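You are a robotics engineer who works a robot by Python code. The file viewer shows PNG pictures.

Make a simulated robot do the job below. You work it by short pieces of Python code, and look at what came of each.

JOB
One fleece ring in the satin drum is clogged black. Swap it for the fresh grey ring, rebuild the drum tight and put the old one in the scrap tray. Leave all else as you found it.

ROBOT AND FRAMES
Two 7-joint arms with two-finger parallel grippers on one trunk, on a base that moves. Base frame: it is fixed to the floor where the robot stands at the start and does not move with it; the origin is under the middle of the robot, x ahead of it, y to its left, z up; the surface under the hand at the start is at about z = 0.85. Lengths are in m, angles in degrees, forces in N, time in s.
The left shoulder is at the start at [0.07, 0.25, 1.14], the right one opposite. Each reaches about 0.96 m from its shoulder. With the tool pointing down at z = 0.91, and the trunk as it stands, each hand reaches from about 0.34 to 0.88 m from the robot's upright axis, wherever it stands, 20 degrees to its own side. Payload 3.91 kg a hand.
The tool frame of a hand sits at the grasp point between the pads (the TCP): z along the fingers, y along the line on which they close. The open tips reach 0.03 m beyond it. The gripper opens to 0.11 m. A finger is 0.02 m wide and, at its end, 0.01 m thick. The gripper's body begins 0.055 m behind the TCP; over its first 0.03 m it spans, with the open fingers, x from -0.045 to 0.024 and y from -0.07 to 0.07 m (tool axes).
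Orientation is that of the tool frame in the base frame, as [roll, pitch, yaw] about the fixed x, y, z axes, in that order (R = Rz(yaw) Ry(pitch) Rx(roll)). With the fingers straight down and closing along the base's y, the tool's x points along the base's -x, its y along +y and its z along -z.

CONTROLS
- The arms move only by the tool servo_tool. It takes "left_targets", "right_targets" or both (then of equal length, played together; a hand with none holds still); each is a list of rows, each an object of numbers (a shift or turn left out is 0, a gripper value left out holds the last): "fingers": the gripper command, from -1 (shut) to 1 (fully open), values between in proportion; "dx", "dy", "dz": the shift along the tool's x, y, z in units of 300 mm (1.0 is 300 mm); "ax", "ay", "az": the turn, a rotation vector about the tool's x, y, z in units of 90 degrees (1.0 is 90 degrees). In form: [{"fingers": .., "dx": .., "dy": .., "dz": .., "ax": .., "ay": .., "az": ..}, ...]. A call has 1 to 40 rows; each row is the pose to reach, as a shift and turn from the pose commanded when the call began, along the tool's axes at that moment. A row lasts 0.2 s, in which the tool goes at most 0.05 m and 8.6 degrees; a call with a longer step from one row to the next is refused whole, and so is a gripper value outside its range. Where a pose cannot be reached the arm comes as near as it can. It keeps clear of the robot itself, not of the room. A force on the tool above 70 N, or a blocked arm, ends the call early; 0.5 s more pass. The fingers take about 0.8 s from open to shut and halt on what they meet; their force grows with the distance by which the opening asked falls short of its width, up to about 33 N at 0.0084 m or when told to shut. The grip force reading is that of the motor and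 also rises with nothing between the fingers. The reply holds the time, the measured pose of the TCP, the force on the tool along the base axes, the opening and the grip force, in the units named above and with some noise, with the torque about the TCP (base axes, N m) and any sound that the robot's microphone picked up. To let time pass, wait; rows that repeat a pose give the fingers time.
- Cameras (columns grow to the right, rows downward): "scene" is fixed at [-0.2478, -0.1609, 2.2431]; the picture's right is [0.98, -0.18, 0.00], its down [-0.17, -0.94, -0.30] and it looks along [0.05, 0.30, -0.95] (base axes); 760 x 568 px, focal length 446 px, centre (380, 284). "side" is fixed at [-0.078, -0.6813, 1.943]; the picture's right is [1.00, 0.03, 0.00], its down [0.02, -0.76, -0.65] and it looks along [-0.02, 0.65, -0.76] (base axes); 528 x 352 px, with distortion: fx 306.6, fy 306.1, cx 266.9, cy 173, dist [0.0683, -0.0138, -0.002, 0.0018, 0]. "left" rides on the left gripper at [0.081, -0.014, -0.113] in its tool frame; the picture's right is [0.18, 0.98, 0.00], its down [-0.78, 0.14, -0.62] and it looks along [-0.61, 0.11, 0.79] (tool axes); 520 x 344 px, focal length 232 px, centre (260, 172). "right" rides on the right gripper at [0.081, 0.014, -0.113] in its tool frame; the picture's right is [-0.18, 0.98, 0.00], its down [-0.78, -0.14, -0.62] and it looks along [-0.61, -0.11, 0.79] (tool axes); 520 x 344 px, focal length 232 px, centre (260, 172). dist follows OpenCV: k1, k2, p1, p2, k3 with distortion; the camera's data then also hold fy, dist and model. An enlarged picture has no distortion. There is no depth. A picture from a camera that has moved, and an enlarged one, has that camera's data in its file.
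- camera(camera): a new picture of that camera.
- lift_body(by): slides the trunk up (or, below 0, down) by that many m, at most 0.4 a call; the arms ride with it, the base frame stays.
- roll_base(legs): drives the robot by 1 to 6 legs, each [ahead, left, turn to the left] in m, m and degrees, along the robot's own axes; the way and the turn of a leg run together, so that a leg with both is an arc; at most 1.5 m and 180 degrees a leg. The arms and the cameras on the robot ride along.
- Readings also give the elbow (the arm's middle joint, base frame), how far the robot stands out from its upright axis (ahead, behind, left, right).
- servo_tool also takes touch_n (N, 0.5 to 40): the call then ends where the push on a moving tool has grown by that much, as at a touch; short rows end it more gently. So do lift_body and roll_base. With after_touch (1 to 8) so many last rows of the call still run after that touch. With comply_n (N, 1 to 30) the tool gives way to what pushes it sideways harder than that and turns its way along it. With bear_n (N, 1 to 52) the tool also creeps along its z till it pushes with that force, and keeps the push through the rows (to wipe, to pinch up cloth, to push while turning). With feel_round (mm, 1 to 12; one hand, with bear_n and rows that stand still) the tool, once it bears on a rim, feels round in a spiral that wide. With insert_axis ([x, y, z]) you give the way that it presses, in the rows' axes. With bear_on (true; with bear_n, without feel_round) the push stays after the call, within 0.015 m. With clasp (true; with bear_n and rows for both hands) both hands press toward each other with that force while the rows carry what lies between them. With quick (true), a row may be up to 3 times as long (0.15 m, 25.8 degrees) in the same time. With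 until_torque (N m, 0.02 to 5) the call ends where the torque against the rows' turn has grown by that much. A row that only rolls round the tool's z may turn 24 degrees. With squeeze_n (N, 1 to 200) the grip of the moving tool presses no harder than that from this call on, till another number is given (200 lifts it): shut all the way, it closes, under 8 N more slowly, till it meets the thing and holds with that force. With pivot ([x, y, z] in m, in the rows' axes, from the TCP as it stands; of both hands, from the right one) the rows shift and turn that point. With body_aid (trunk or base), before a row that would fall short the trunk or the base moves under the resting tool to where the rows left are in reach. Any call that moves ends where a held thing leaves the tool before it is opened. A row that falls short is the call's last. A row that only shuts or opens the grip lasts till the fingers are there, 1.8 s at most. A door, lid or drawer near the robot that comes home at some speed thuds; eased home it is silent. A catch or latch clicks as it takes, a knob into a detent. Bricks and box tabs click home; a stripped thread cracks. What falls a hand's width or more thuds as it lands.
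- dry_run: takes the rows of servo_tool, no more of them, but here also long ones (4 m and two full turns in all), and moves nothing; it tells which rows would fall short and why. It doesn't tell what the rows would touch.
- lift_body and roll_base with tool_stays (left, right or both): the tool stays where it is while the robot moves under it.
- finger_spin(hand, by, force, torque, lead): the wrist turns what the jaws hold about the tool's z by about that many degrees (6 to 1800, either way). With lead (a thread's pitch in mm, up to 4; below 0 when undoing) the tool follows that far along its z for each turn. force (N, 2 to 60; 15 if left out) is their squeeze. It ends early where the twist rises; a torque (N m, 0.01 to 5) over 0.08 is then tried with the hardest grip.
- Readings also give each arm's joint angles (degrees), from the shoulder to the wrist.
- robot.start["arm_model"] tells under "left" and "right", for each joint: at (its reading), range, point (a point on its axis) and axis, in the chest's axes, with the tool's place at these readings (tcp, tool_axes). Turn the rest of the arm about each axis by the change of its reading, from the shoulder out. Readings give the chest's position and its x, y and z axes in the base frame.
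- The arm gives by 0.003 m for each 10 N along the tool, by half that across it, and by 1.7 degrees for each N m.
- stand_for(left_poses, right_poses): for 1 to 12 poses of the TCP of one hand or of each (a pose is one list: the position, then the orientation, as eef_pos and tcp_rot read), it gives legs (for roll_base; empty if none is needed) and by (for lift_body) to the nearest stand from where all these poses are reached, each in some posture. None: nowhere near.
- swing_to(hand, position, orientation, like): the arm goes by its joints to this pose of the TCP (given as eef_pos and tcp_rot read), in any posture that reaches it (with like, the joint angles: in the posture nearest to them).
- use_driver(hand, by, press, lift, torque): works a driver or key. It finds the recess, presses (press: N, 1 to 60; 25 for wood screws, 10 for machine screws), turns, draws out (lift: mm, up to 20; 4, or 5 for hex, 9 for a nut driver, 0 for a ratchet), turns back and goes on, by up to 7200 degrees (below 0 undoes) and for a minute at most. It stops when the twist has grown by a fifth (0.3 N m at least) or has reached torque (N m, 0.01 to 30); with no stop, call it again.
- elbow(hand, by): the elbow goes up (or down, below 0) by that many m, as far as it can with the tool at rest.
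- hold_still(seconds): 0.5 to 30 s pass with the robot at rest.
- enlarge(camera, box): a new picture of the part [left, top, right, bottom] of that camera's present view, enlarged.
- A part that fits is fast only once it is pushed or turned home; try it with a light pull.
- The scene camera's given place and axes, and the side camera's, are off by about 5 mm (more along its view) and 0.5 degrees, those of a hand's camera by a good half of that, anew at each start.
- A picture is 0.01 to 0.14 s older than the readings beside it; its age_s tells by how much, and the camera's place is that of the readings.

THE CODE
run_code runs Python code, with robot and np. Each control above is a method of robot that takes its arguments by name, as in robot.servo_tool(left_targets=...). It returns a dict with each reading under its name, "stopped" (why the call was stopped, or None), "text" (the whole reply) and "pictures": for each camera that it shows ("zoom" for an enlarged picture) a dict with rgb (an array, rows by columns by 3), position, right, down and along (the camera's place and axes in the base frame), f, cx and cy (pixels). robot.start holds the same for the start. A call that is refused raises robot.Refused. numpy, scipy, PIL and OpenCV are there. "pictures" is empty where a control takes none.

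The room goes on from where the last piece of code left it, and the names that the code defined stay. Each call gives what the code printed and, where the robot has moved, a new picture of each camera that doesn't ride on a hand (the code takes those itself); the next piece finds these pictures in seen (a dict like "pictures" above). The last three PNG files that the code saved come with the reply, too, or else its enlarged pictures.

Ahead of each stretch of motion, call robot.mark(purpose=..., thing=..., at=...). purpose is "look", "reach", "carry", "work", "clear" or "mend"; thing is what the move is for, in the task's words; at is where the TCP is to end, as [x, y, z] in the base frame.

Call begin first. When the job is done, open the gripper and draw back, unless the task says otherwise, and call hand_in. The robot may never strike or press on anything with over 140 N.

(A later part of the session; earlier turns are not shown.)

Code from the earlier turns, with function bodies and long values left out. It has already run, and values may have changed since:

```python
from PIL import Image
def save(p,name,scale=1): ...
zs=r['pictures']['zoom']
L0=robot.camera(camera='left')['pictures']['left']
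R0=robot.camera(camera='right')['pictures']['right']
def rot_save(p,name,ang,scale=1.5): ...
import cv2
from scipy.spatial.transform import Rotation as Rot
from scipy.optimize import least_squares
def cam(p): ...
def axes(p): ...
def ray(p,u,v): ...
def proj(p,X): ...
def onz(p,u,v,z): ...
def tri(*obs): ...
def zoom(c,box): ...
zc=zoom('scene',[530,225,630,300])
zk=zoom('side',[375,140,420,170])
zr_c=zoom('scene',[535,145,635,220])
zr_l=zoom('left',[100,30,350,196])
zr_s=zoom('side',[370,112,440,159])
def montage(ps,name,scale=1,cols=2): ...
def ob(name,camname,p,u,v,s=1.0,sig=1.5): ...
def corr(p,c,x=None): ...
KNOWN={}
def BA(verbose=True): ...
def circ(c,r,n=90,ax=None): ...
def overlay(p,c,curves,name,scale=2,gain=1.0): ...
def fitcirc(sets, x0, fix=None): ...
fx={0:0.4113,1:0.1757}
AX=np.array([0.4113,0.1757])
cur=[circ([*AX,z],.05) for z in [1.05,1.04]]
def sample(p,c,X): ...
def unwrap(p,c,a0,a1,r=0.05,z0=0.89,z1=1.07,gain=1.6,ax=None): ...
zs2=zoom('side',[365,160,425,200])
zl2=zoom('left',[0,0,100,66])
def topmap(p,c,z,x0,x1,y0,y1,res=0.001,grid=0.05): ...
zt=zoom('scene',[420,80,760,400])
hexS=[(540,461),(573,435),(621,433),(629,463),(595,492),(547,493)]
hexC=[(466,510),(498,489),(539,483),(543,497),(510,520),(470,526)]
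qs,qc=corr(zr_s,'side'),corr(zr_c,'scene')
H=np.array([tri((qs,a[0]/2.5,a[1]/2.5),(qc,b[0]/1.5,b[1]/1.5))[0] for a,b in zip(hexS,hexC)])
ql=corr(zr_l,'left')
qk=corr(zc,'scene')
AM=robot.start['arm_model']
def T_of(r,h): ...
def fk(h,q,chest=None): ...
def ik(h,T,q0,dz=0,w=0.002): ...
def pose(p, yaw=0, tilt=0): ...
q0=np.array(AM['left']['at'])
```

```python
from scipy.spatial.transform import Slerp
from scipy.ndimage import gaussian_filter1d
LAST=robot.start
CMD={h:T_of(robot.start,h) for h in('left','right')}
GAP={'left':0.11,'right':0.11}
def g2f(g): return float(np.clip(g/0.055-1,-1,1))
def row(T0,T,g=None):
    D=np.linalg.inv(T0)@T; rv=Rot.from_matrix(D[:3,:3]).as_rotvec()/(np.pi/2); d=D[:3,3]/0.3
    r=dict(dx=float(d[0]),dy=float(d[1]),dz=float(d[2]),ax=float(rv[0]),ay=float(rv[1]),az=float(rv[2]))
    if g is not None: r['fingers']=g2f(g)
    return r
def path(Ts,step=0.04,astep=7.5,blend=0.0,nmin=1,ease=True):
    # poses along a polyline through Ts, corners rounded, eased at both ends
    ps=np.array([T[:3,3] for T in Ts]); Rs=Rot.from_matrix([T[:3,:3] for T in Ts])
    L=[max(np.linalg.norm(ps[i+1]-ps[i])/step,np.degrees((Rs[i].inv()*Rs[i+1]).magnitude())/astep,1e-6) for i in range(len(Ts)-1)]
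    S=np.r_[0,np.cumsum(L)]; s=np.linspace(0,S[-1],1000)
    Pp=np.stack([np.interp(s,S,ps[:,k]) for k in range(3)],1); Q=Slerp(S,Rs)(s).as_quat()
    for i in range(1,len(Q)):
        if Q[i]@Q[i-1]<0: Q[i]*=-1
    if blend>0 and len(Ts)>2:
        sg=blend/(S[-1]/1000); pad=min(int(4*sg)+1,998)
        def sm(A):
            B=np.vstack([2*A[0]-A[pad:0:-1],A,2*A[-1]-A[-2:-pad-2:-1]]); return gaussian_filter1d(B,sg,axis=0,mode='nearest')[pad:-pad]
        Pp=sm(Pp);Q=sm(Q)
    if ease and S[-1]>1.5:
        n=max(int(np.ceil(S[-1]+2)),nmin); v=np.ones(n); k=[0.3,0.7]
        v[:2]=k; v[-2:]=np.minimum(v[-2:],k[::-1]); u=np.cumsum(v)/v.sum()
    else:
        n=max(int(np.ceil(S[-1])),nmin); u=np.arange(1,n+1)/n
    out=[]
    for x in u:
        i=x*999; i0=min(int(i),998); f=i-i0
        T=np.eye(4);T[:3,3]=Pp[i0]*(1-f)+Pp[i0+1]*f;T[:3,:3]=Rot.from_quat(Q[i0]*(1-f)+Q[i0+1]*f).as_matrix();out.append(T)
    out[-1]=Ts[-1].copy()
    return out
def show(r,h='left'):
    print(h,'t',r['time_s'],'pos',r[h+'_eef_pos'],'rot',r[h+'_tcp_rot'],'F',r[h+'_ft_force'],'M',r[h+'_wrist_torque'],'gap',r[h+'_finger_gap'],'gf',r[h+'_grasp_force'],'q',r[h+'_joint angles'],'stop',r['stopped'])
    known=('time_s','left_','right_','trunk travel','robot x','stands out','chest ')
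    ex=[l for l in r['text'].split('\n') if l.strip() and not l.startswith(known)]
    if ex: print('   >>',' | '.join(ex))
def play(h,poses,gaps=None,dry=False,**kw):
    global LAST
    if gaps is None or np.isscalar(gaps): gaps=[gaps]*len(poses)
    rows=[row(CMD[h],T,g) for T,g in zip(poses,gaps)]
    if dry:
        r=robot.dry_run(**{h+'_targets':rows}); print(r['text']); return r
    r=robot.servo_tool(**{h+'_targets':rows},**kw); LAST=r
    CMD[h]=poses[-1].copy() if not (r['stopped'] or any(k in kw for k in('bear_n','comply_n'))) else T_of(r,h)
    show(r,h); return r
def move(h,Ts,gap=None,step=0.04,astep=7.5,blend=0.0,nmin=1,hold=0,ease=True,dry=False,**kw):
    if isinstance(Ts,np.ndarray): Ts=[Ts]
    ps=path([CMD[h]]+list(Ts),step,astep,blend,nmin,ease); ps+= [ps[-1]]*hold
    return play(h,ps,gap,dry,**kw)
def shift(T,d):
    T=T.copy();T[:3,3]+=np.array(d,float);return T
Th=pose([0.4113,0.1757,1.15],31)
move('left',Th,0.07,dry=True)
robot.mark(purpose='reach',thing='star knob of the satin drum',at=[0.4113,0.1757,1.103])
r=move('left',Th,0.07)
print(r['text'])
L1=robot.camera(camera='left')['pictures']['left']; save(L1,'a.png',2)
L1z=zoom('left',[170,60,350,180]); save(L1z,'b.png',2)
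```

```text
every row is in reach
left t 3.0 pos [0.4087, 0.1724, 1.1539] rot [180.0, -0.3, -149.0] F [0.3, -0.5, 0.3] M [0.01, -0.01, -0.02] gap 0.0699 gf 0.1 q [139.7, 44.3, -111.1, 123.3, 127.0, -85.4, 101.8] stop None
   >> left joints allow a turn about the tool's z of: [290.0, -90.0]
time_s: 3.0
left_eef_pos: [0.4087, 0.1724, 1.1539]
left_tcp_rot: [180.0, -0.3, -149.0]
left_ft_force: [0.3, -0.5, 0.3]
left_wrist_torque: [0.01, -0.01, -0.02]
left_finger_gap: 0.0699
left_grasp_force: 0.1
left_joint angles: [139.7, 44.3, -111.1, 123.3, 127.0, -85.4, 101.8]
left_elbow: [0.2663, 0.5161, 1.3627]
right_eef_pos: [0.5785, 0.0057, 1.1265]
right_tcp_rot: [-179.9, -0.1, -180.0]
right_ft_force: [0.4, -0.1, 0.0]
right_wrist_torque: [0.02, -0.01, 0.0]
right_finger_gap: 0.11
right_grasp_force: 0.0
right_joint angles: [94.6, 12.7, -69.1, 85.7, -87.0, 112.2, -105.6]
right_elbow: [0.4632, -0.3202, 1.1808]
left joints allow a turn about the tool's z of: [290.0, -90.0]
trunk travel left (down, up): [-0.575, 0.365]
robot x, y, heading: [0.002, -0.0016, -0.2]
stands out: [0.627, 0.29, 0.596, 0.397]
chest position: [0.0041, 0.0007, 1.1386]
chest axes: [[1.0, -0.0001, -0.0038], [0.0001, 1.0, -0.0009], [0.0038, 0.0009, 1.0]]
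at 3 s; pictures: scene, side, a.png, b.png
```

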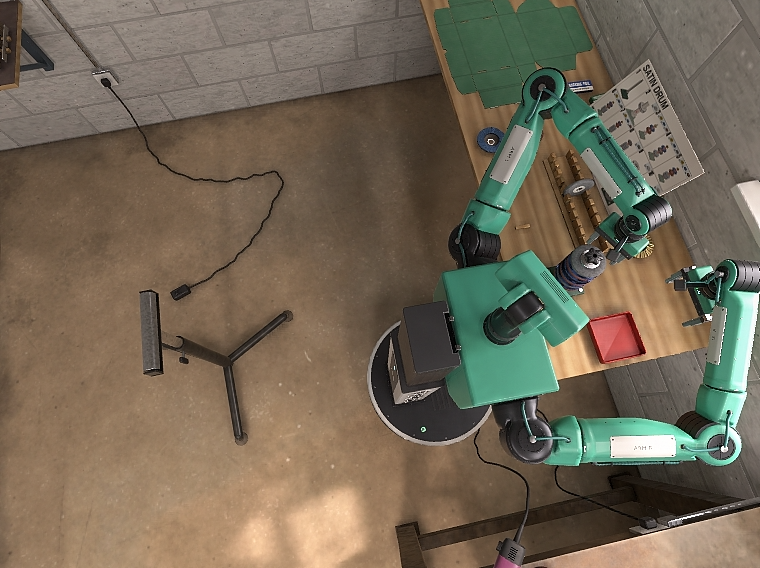

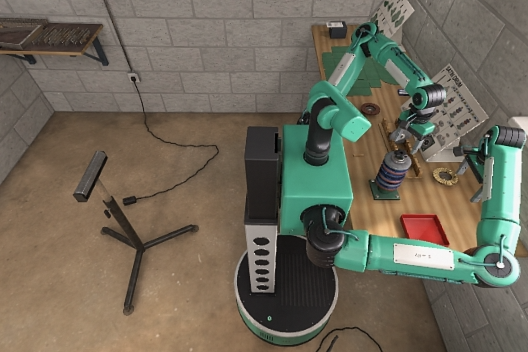

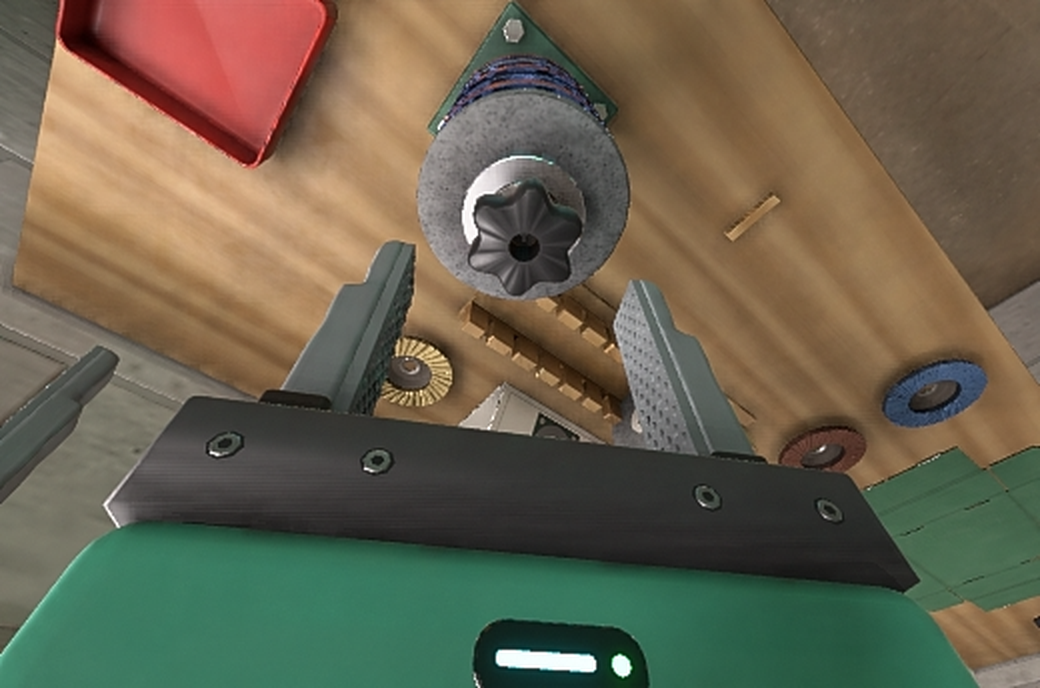

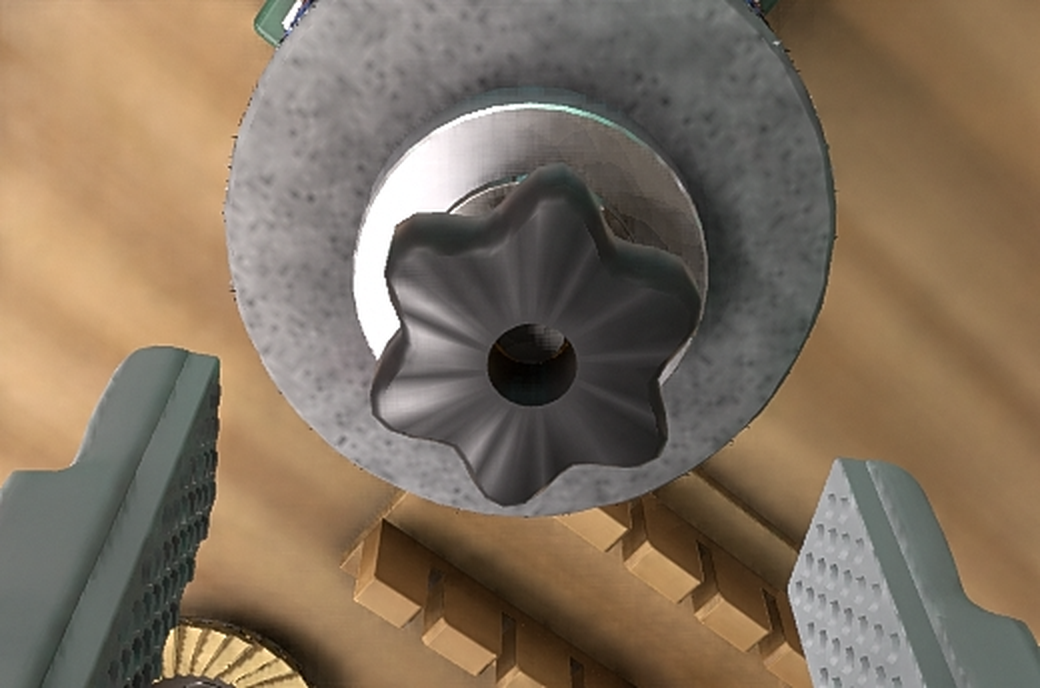

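```python
rL1=LAST
l_a=zoom('left',[200,0,320,80]); l_b=zoom('left',[380,160,500,240]); l_c=zoom('left',[170,110,290,190+20]); l_d=zoom('left',[290,80,410,160+20])
print(montage([l_a,l_b,l_c,l_d],'a.png',1.5))
s_f=zoom('side',[380,120,440,160]); save(s_f,'b.png',2.5)
c_f=zoom('scene',[570,215,650,275]); save(c_f,'c.png',1.5)
r=robot.camera(camera='left'); show(r)
```

```text
(780, 516)
Traceback (most recent call last):
  File "code12", line 7, in <module>
    r=robot.camera(camera='left'); show(r)
                                   ~~~~^^^
  File "code11", line 38, in show
    print(h,'t',r['time_s'],'pos',r[h+'_eef_pos'],'rot',r[h+'_tcp_rot'],'F',r[h+'_ft_force'],'M',r[h+'_wrist_torque'],'gap',r[h+'_finger_gap'],'gf',r[h+'_grasp_force'],'q',r[h+'_joint angles'],'stop',r['stopped'])
                ~^^^^^^^^^^
KeyError: 'time_s'
at 3 s; pictures: a.png, b.png, c.png
```

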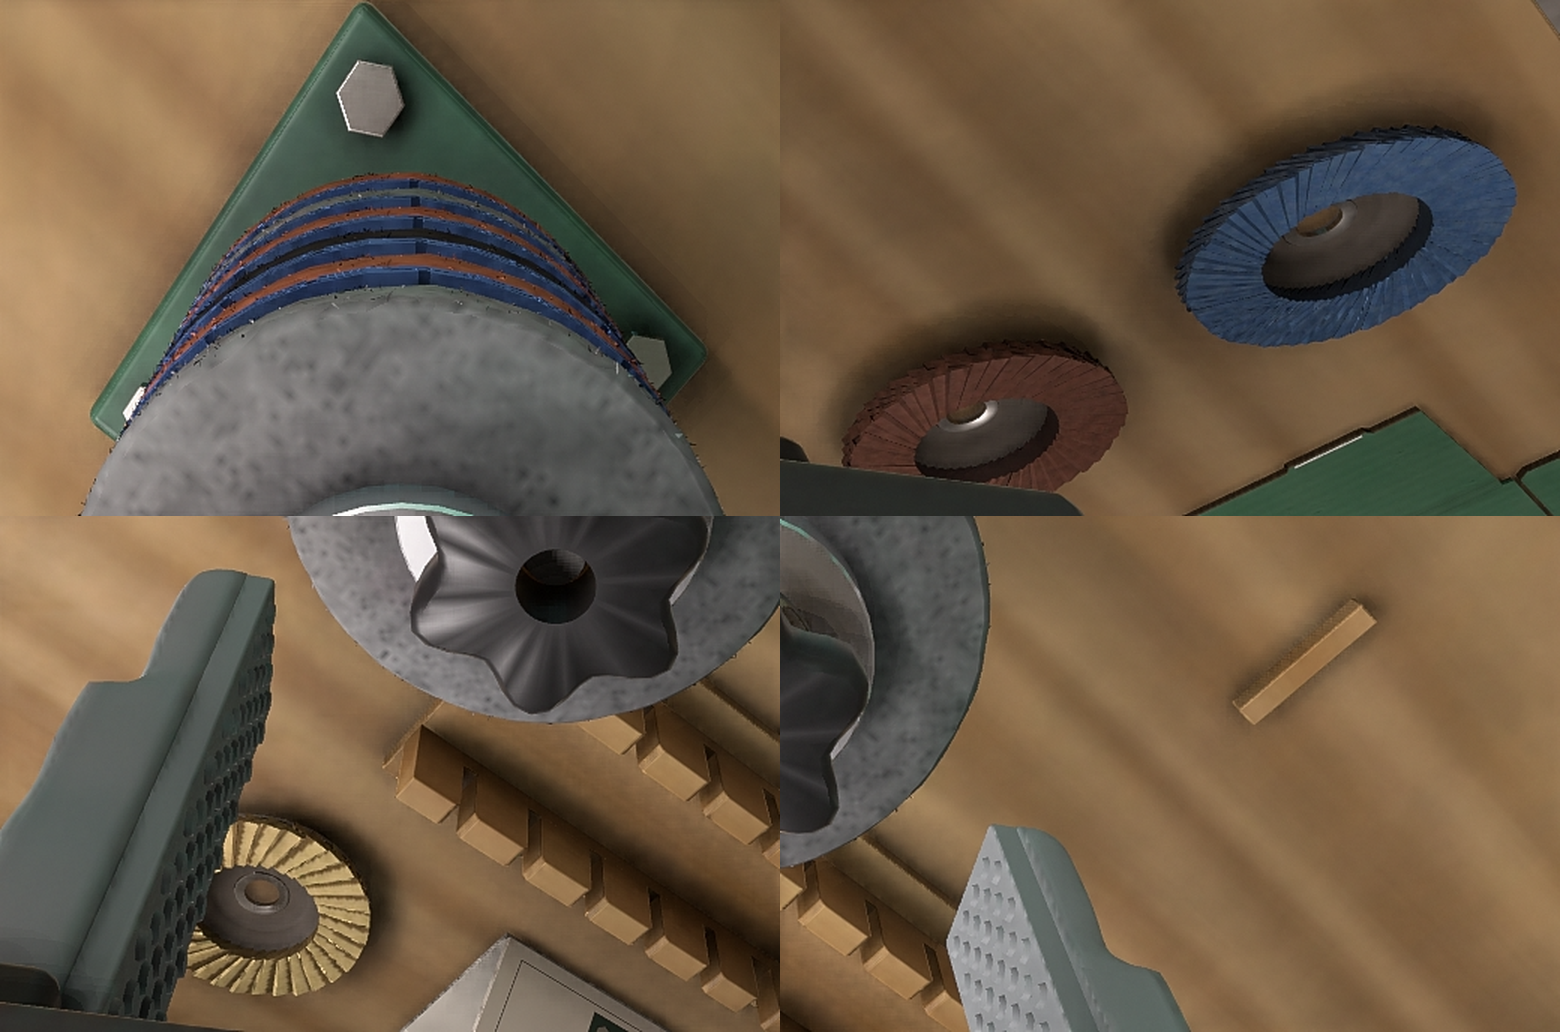

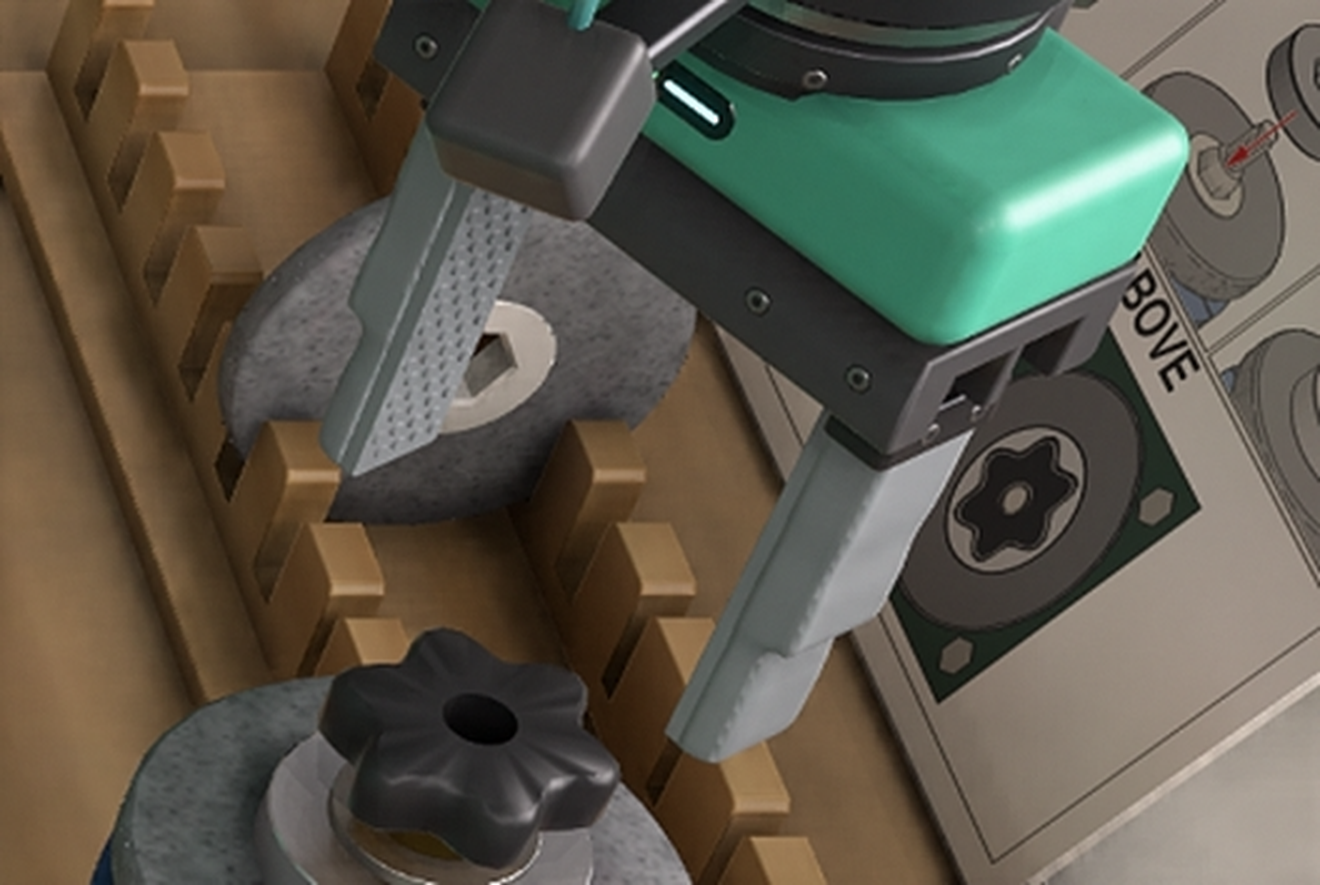

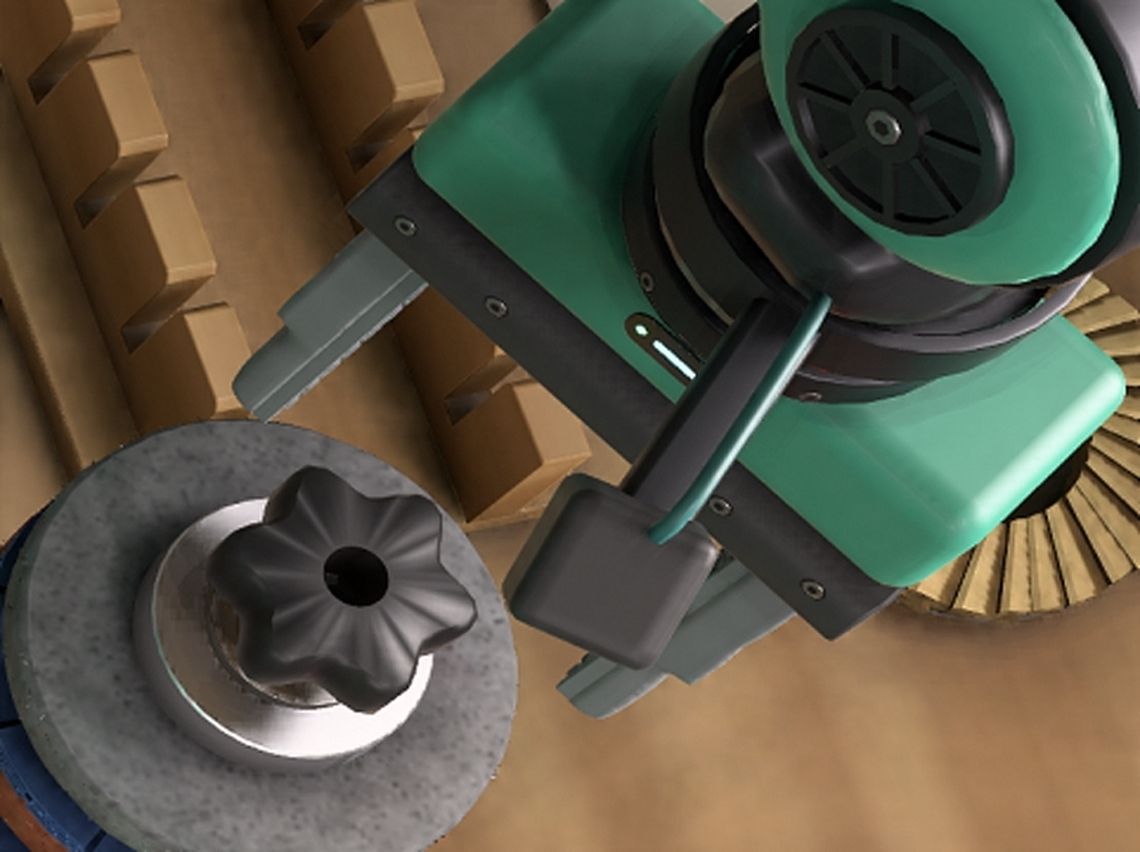

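```python
T1=T_of(rL1,'left')
def tp(T,v): return T[:3,:3]@np.array(v,float)+T[:3,3]
ob('knob','left',L1z,533,365,2)
ob('bolt2','left',l_a,371,98,1.5);ob('bolt2','side',zs,372,606,2)
ob('yel','left',l_c,262,890-516,1.5,2)
ob('red','left',l_b,968-780,412,1.5,3);ob('blue','left',l_b,1321-780,219,1.5,3)
ob('cardc','left',l_c,508,936-516,1.5,3)
ob('tipP','left',L1z,838,459,2,2);ob('tipP','side',s_f,354,476,2.5,2);ob('tipP','scene',c_f,266,421,1.5,2)
ob('tipM','left',L1z,218,357,2,2);ob('tipM','side',s_f,668,737,2.5,2);ob('tipM','scene',c_f,557,686,1.5,2)
ob('tipPf','left',L1z,788,590,2,3);ob('tipPf','side',s_f,438,437,2.5,3)
for n,a,b,c in [('s1',(225,444),(813,589),(857,378)),('s2',(376,461),(720,506),(757,300)),('s3',(707,497),(496,306),None),('s4',(829,510),(405,226),(426,45))]:
    ob(n,'left',L1,*a,2,2);ob(n,'scene',c_f,*b,1.5,2)
    if c: ob(n,'side',s_f,*c,2.5,2)
P=BA(False)
for n in ['tipP','tipM','tipPf','s1','s2','s3','s4','knob']: print(n,tp(np.linalg.inv(T1),P[n]))
KNOWN['tipP']=(tp(T1,[.01,.035,.03]),0.0005);KNOWN['tipM']=(tp(T1,[.01,-.035,.03]),0.0005);KNOWN['tipPf']=(tp(T1,[-.01,.035,.03]),0.0005)
P=BA(True)
for n in ['tipP','tipM','tipPf','s1','s2','s3','s4','knob']: print(n,tp(np.linalg.inv(T1),P[n]))
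print(L1['position'],l_a['position'],tp(T1,[0.081,-0.014,-0.113]))
```

```text
scene [-1.9 -2.2 -3.3] [0.15 0.29 0.02]
side [0.6 0.2 1.7] [-0.34 -0.01 -0.21]
left [-2.2 -3.6  2.8] [-0.11  0.02 -0.01]
right [ 0.7  1.4 -2.9] [ 0.05 -0.12 -0.03]
tipP [0.0079 0.0357 0.0277]
tipM [ 0.0075 -0.0363  0.0287]
tipPf [-0.0106  0.0351  0.0266]
s1 [ 0.0224 -0.0459 -0.0662]
s2 [ 0.0225 -0.0254 -0.0664]
s3 [ 0.0221  0.0248 -0.066 ]
s4 [ 0.0223  0.0455 -0.0661]
knob [-0.004   0.0019  0.0637]
scene [-3.3 -0.2 -3. ] [0.17 0.31 0.09]
side [-0.1  1.6  2.4] [-0.29  0.01 -0.17]
left [-1.9 -6.2  3.5] [-0.13  0.04  0.04]
right [-0.   0.1 -2.3] [-0.01 -0.05  0.02]
BL [0.6365 0.4735 0.8664] [np.float64(0.4), np.float64(0.3), np.float64(0.1)]
TL [0.6708 0.475  0.9247] [np.float64(1.0), np.float64(0.5), np.float64(0.6)]
TR [0.672  0.4068 0.9261] [np.float64(0.6), np.float64(0.3), np.float64(0.3)]
BR [0.6384 0.4057 0.8667] [np.float64(0.4), np.float64(0.3), np.float64(0.7)]
KC [0.6549 0.4403 0.8953] [np.float64(0.5), np.float64(0.4), np.float64(0.5)]
J1 [0.6337 0.5191 0.8639] [np.float64(0.9), np.float64(0.6), np.float64(0.4)]
J2 [0.6776 0.5213 0.9368] [np.float64(0.5), np.float64(0.3), np.float64(0.2)]
rackc [0.4744 0.6231 0.8595] [np.float64(0.5), np.float64(0.4), np.float64(1.1)]
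FBR [0.6379 0.3597 0.8634] [np.float64(0.5), np.float64(0.7), np.float64(0.7)]
knob [0.4094 0.1749 1.0881] [np.float64(0.3), np.float64(0.1), np.float64(0.1)]
bolt [0.4522 0.1339 0.8684] [np.float64(0.1), np.float64(0.1)]
yel [0.6892 0.2515 0.8544] [np.float64(1.2), np.float64(0.6), np.float64(0.5), np.float64(1.5)]
red [0.4523 0.7388 0.8544] [np.float64(0.2), np.float64(0.2), np.float64(0.9), np.float64(1.3)]
blue [0.3138 0.736  0.8523] [np.float64(0.3), np.float64(0.3), np.float64(0.3)]
cardc [0.6371 0.3501 0.854 ] [np.float64(0.5), np.float64(0.2), np.float64(0.2), np.float64(0.4), np.float64(0.6)]
rackc2 [0.5974 0.2513 0.8576] [np.float64(0.3), np.float64(0.4), np.float64(0.3)]
mat [0.4928 0.8865 0.8522] [np.float64(0.5), np.float64(0.4)]
tray1 [0.5766 0.0331 0.8809] [np.float64(0.4), np.float64(0.3), np.float64(0.2)]
tray2 [ 0.5793 -0.0995  0.8795] [np.float64(0.2), np.float64(0.2), np.float64(0.2)]
bolt2 [0.3689 0.1317 0.8681] [np.float64(0.1), np.float64(0.1)]
tipP [0.382  0.1978 1.1241] [np.float64(0.5), np.float64(0.4), np.float64(0.2)]
tipM [0.419  0.1363 1.1238] [np.float64(0.3), np.float64(1.4), np.float64(0.7)]
tipPf [0.3987 0.2077 1.124 ] [np.float64(0.5), np.float64(0.6)]
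s1 [0.4121 0.1208 1.2181] [np.float64(0.1), np.float64(0.3), np.float64(0.2)]
s2 [0.4014 0.1383 1.2183] [np.float64(0.1), np.float64(0.1), np.float64(0.1)]
s3 [0.3758 0.1816 1.2178] [np.float64(0.3), np.float64(0.3)]
s4 [0.3651 0.1992 1.2179] [np.float64(0.5), np.float64(0.5), np.float64(0.7)]
tipP [0.0097 0.0355 0.0298]
tipM [ 0.0096 -0.0363  0.0302]
tipPf [-0.0098  0.0354  0.0299]
s1 [ 0.024  -0.046  -0.0641]
s2 [ 0.0241 -0.0255 -0.0643]
s3 [ 0.0238  0.0248 -0.0638]
s4 [ 0.0239  0.0455 -0.0639]
knob [-0.0023  0.0018  0.0658]
[0.3487 0.1218 1.2669] [0.3487 0.1218 1.2669] [0.347  0.119  1.2673]
at 3 s; pictures: none, as the robot has not moved
```

```python
for i in range(3):
    r=robot.camera(camera='left'); print(r['pictures']['left']['position'],r['pictures']['left']['along'],r.keys() if i==0 else '')
r=robot.hold_still(seconds=0.5); show(r); print(r['chest position'])
T=T_of(r,'left'); print(tp(T,[0.081,-0.014,-0.113]))
p=robot.camera(camera='left')['pictures']['left']; print(p['position'],tp(np.linalg.inv(T),p['position']),axes(p)@T[:3,:3])
T0=T_of(robot.start,'left'); print(tp(np.linalg.inv(T0),L0['position']),axes(L0)@T0[:3,:3])
```

```text
[0.3487 0.1218 1.2669] [ 0.4601  0.404  -0.7906] dict_keys(['stopped', 'text', 'taken', 'pictures'])
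[0.3487 0.1218 1.2669] [ 0.4601  0.404  -0.7906] 
[0.3487 0.1218 1.2669] [ 0.4601  0.404  -0.7906] 
left t 3.5 pos [0.4087, 0.1725, 1.1539] rot [180.0, -0.3, -149.0] F [0.8, 0.4, 0.0] M [-0.02, 0.01, 0.0] gap 0.0699 gf 0.1 q [139.7, 44.3, -111.1, 123.3, 127.0, -85.5, 101.8] stop None
[0.0041, 0.0007, 1.1386]
[0.347  0.1191 1.2673]
[0.3487 0.1218 1.2669] [ 0.0781 -0.0126 -0.1126] [[ 0.1763  0.9843 -0.0008]
 [-0.775   0.1383 -0.6166]
 [-0.6068  0.1093  0.7873]]
[ 0.0829 -0.015  -0.1132] [[ 0.1815  0.9834  0.0018]
 [-0.7736  0.1439 -0.6172]
 [-0.6072  0.1106  0.7868]]
at 4 s; pictures: scene, side
```

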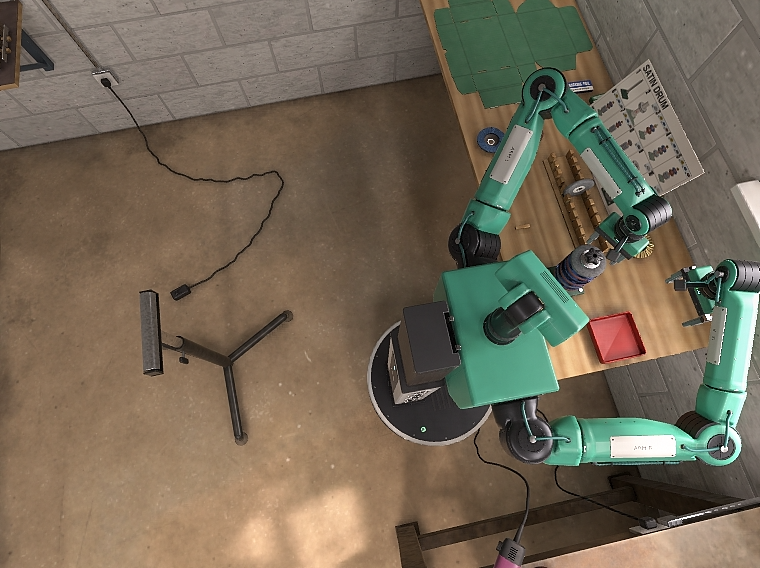

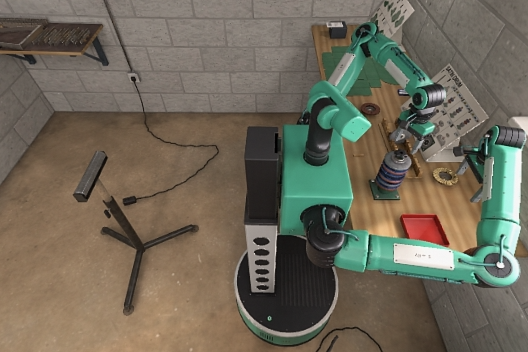

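```python
def Mnom(h):
    s=1 if h=='left' else -1; a=0.18*s; b=np.radians(38)
    right=np.array([np.sin(a),np.cos(a),0]); hx=np.array([np.cos(a),-np.sin(a),0])
    along=-hx*np.sin(b)+np.array([0,0,np.cos(b)]); down=np.cross(along,right)
    M=np.eye(4);M[:3,:3]=np.array([right,down,along]).T;M[:3,3]=[0.081,-0.014*s,-0.113];return M
def Tcam(p,h='left'):
    C=np.eye(4);C[:3,:3]=axes(p).T;C[:3,3]=p['position'];return C@np.linalg.inv(Mnom(h))
def desc(T):
    return np.round(T[:3,3],4),np.round(Rot.from_matrix(T[:3,:3]@np.diag([-1,1,-1.])).as_euler('xyz',degrees=True),2)
def now(h='left'):
    return Tcam(robot.camera(camera=h)['pictures'][h],h)
T1=Tcam(L1); print(desc(T1),desc(Tcam(L0)),desc(Tcam(R0,'right')))
KNOWN['tipP']=(tp(T1,[.01,.0355,.03]),0.0005);KNOWN['tipM']=(tp(T1,[.01,-.0355,.03]),0.0005);KNOWN['tipPf']=(tp(T1,[-.01,.0355,.03]),0.0005)
P=BA(True)
for n in ['tipP','tipM','tipPf','s1','s2','s3','s4','knob']: print(n,tp(np.linalg.inv(T1),P[n]))
print('flange top',fitcirc([(zk,'side',[(388,390),(430,470),(520,522),(610,539),(700,513),(737,457),(420,330)],2),(zc,'scene',[(578,380),(600,440),(700,494),(770,470),(610,310),(660,286)],1.5),(L1z,'left',[(354,280),(372,205),(430,135),(530,103),(620,128),(685,200),(707,280),(370,345),(690,345)],2)],[.411,.176,1.06,.028]))
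```

```text
(array([0.4106, 0.1752, 1.1536]), array([ 0.05,  0.26, 30.85])) (array([0.4302, 0.484 , 1.1878]), array([-0.08, -0.03,  0.04])) (array([0.5772, 0.0055, 1.1252]), array([ 0.  , -0.02, -0.02]))
scene [-2.6 -4.5 -1.2] [ 0.18  0.28 -0.06]
side [-0.1 -0.5  4.5] [-0.33 -0.05 -0.28]
left [-1.  -3.9  5.2] [-0.18  0.05 -0.08]
right [ 1.3  0.4 -2. ] [ 0.02 -0.1  -0.06]
BL [0.638  0.4748 0.8673] [np.float64(0.4), np.float64(0.3), np.float64(0.0)]
TL [0.6722 0.4763 0.9256] [np.float64(1.0), np.float64(0.4), np.float64(0.6)]
TR [0.6734 0.4082 0.9267] [np.float64(0.6), np.float64(0.3), np.float64(0.3)]
BR [0.6398 0.4072 0.8675] [np.float64(0.4), np.float64(0.3), np.float64(0.7)]
KC [0.6564 0.4416 0.8961] [np.float64(0.5), np.float64(0.4), np.float64(0.5)]
J1 [0.6353 0.5203 0.865 ] [np.float64(0.9), np.float64(0.6), np.float64(0.4)]
J2 [0.6791 0.5224 0.9377] [np.float64(0.5), np.float64(0.4), np.float64(0.1)]
rackc [0.4762 0.6243 0.8609] [np.float64(0.6), np.float64(0.3), np.float64(0.7)]
FBR [0.6392 0.3613 0.8641] [np.float64(0.4), np.float64(0.8), np.float64(0.8)]
knob [0.4109 0.1774 1.0881] [np.float64(0.5), np.float64(0.1), np.float64(0.3)]
bolt [0.4534 0.1363 0.8687] [np.float64(0.0), np.float64(0.0)]
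yel [0.6905 0.2534 0.8545] [np.float64(1.0), np.float64(0.7), np.float64(0.6), np.float64(1.5)]
red [0.4546 0.7401 0.8554] [np.float64(0.2), np.float64(0.4), np.float64(0.6), np.float64(0.9)]
blue [0.3164 0.7377 0.8532] [np.float64(0.3), np.float64(0.6), np.float64(0.7)]
cardc [0.6383 0.3517 0.8547] [np.float64(0.4), np.float64(0.1), np.float64(0.1), np.float64(0.5), np.float64(0.3)]
rackc2 [0.5985 0.2531 0.8582] [np.float64(0.3), np.float64(0.4), np.float64(0.2)]
mat [0.4949 0.8862 0.8546] [np.float64(0.2), np.float64(0.2)]
tray1 [0.5774 0.035  0.8813] [np.float64(0.3), np.float64(0.3), np.float64(0.3)]
tray2 [ 0.5798 -0.0974  0.8798] [np.float64(0.1), np.float64(0.2), np.float64(0.1)]
bolt2 [0.37   0.1344 0.8682] [np.float64(0.2), np.float64(0.3)]
tipP [0.3836 0.2006 1.1238] [np.float64(0.4), np.float64(0.3), np.float64(0.6)]
tipM [0.4206 0.1389 1.1235] [np.float64(0.4), np.float64(1.0), np.float64(0.7)]
tipPf [0.4005 0.2108 1.1235] [np.float64(0.8), np.float64(0.6)]
s1 [0.4135 0.1233 1.2181] [np.float64(0.2), np.float64(0.2), np.float64(0.2)]
s2 [0.4029 0.1408 1.2183] [np.float64(0.1), np.float64(0.2), np.float64(0.1)]
s3 [0.3774 0.1841 1.2179] [np.float64(0.4), np.float64(0.4)]
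s4 [0.3666 0.2018 1.218 ] [np.float64(0.6), np.float64(0.5), np.float64(0.7)]
tipP [0.01   0.0356 0.0298]
tipM [ 0.0099 -0.0363  0.0301]
tipPf [-0.0097  0.0357  0.03  ]
s1 [ 0.0244 -0.046  -0.0645]
s2 [ 0.0245 -0.0255 -0.0647]
s3 [ 0.0242  0.0248 -0.0642]
s4 [ 0.0244  0.0454 -0.0643]
knob [-0.0017  0.0017  0.0654]
flange top (array([0.4108, 0.1771, 1.0605, 0.0276]), array([ 0.61,  0.38, -0.24, -0.02, -0.22,  0.35, -0.02, -0.11,  0.14,  0.47, -0.02, -0.72,  0.  , -0.01, -0.46, -0.19,  0.03, -0.16, -0.55,  0.26,  0.12,
        0.33]))
at 4 s; pictures: none, as the robot has not moved
```

```python
AX=np.array([0.4109,0.1772])
def sync(h='left'):
    CMD[h]=now(h); return desc(CMD[h])
sync()
r=move('left',pose([*AX,1.102],31),0.066,step=0.02)
print(desc(now()))
L2=zoom('left',[150,100,370,245]); save(L2,'a.png',2)
r=play('left',[CMD['left']]*4,[0.0]*4,squeeze_n=20)
print(desc(now()))
L3=zoom('left',[150,100,370,245]); save(L3,'b.png',2)
```

```text
left t 5.0 pos [0.4095, 0.1758, 1.1014] rot [-179.7, 0.1, -149.0] F [0.0, -0.6, 0.1] M [0.01, 0.01, -0.02] gap 0.0658 gf 0.0 q [135.9, 45.1, -114.6, 128.1, 120.5, -79.6, 104.2] stop None
   >> left joints allow a turn about the tool's z of: [290.0, -80.0]
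(array([0.4101, 0.1763, 1.1   ]), array([-0.27, -0.14, 30.91]))
left t 6.7 pos [0.41, 0.1753, 1.0997] rot [-179.9, 0.2, -148.5] F [0.9, -0.9, -0.1] M [-0.12, -0.02, 0.02] gap 0.0433 gf 18.6 q [135.8, 44.9, -114.6, 128.0, 120.4, -79.7, 104.7] stop None
   >> left joints allow a turn about the tool's z of: [290.0, -80.0]
(array([0.4093, 0.1761, 1.0999]), array([-0.03, -0.14, 31.42]))
at 7 s; pictures: scene, side, a.png, b.png
```

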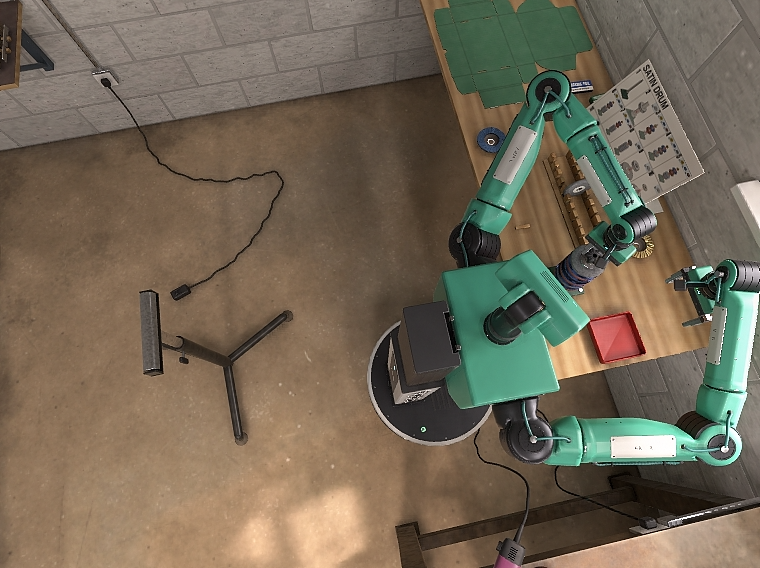

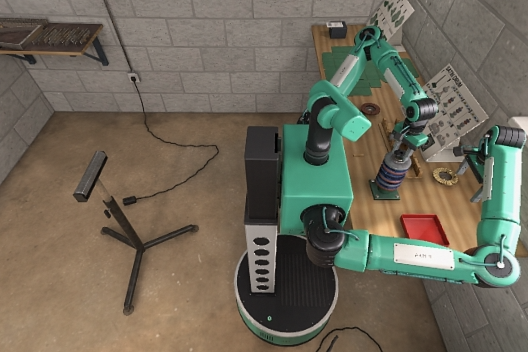

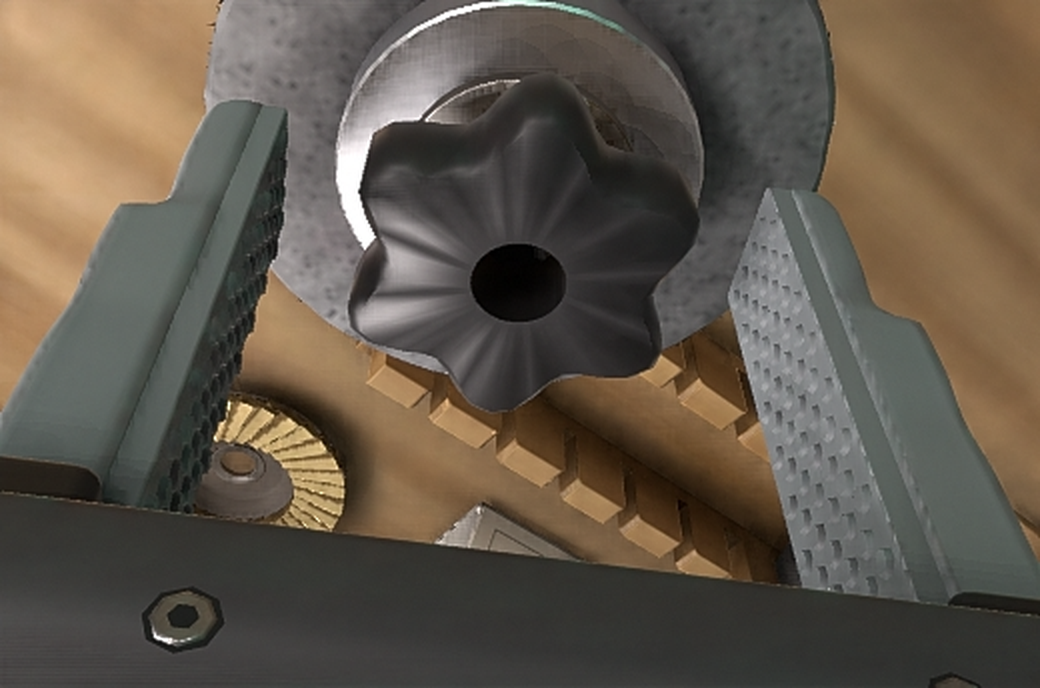

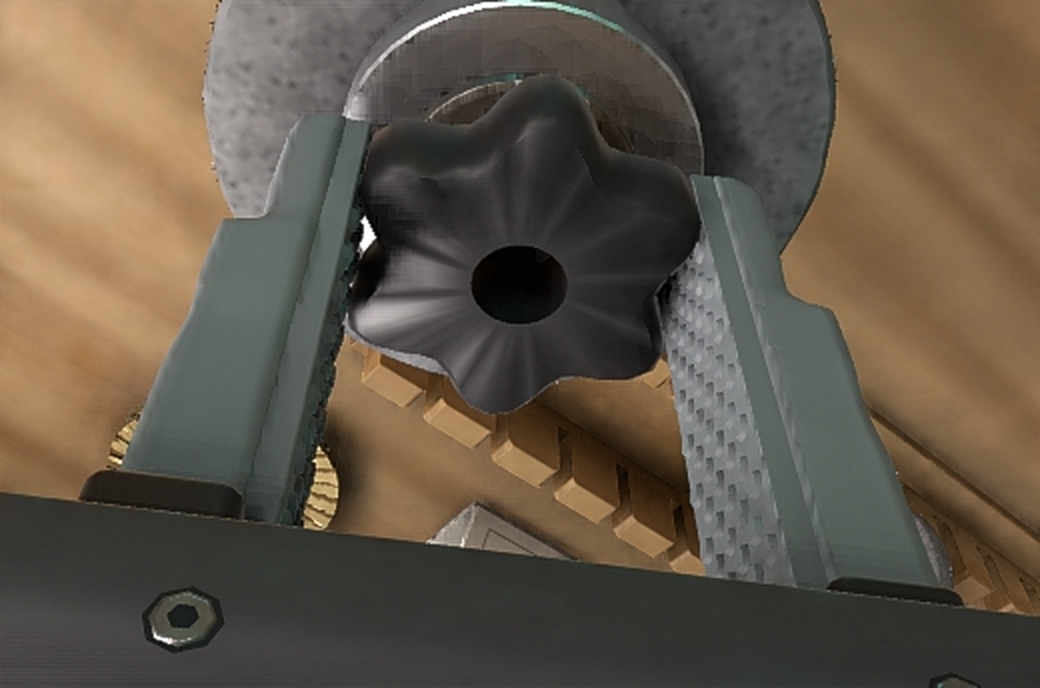

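```python
def toolcam(p,h='left'):
    q=dict(p);M=Mnom(h);q['position']=M[:3,3];q['right'],q['down'],q['along']=M[:3,:3].T;return corr(q,h)
print('knob hole in tool frame',onz(toolcam(L3),519/2,285/2,0.012))
sk0=zoom('side',[375,135,420,165])
robot.mark(purpose='work',thing='star knob: undo it',at=[0.411,0.177,1.102])
r=robot.finger_spin(hand='left',by=-360,force=20,torque=2.0,lead=-1.75); LAST=r; show(r)
print(desc(now()))
L4=zoom('left',[150,100,370,245]); save(L4,'a.png',2)
sk1=zoom('side',[375,135,420,165]); montage([sk0,sk1],'b.png',1.5)
```

```text
knob hole in tool frame [-0.0006 -0.0004  0.012 ]
left t 36.9 pos [0.4112, 0.1756, 1.1011] rot [179.3, 0.5, -148.5] F [-0.3, 0.3, -1.1] M [-0.02, -0.01, 0.0] gap 0.0654 gf 0.1 q [113.3, 47.7, -88.7, 127.6, 113.3, -95.8, 112.4] stop None
   >> fingers rolled: -360.0 | strokes: 3
(array([0.4112, 0.1772, 1.1024]), array([ 0.67, -0.53, 31.47]))
at 37 s; pictures: scene, side, a.png, b.png
```

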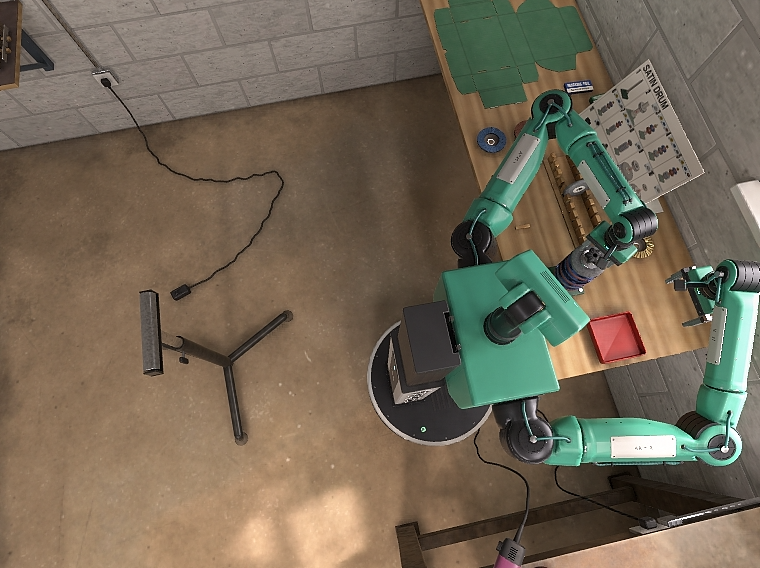

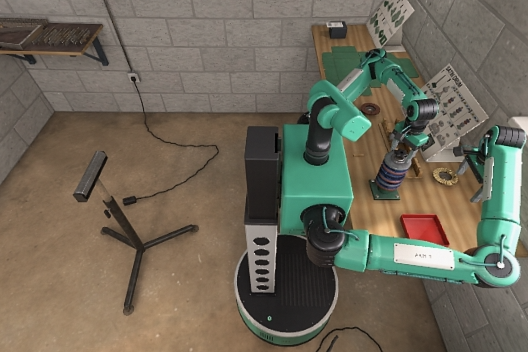

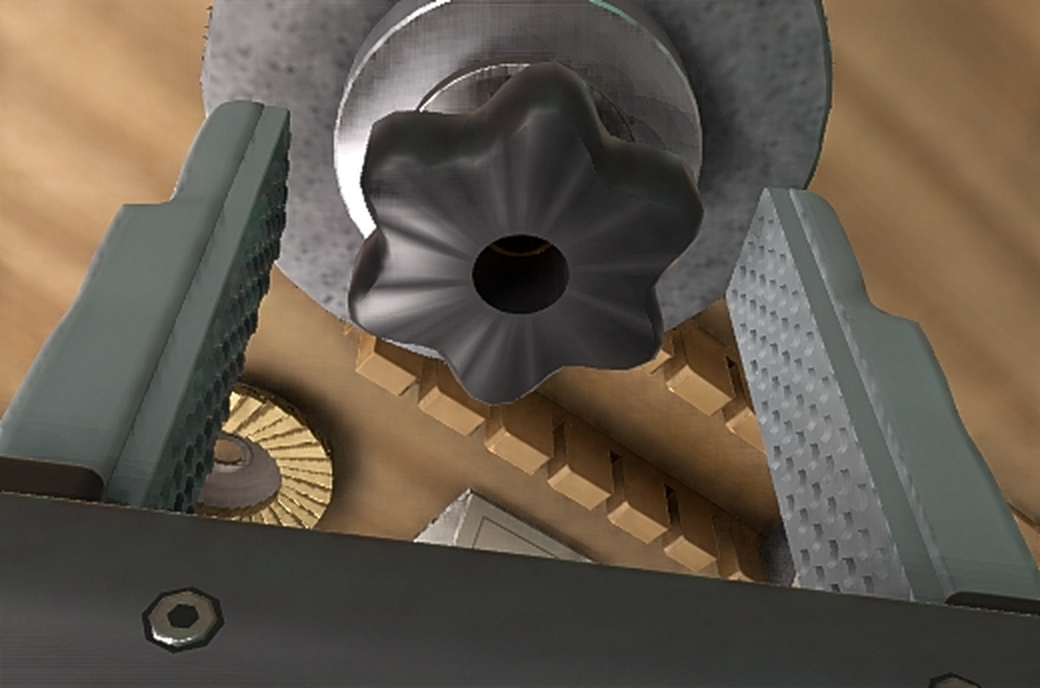

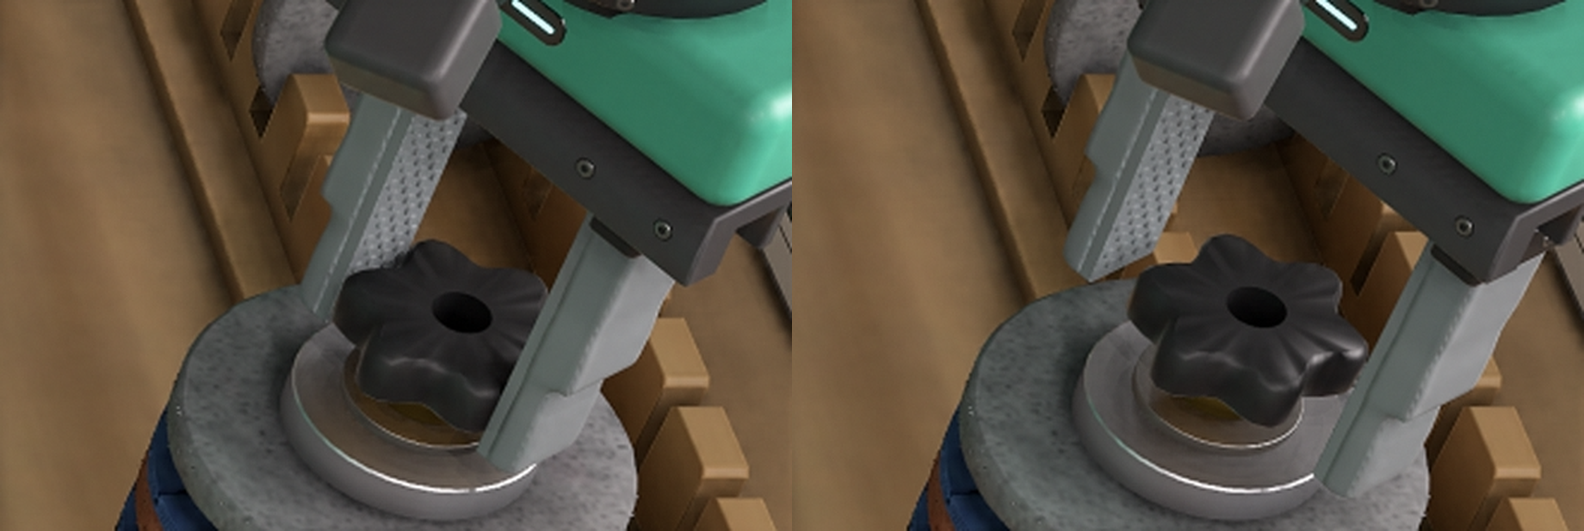

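```python
import datetime
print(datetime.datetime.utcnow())
r=robot.finger_spin(hand='left',by=-1800,force=15,lead=-1.75); LAST=r; show(r)
print(desc(now()))
L4=zoom('left',[150,100,370,245]); save(L4,'a.png',2)
sk2=zoom('side',[375,135,420,165]); montage([sk1,sk2],'b.png',1.5)
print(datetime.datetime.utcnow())
```

```text
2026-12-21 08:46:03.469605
left t 108.3 pos [0.4115, 0.176, 1.1076] rot [179.4, -0.3, -109.1] F [-0.4, 0.4, -0.1] M [0.03, 0.0, -0.02] gap 0.0665 gf 0.1 q [102.4, 47.0, -75.6, 126.9, 111.8, -103.2, 154.4] stop None
   >> fingers rolled: -940.0 | strokes: 6
(array([0.4117, 0.1766, 1.107 ]), array([ 0.62,  0.32, 70.82]))
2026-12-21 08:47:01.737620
at 108 s; pictures: scene, side, a.png, b.png
```

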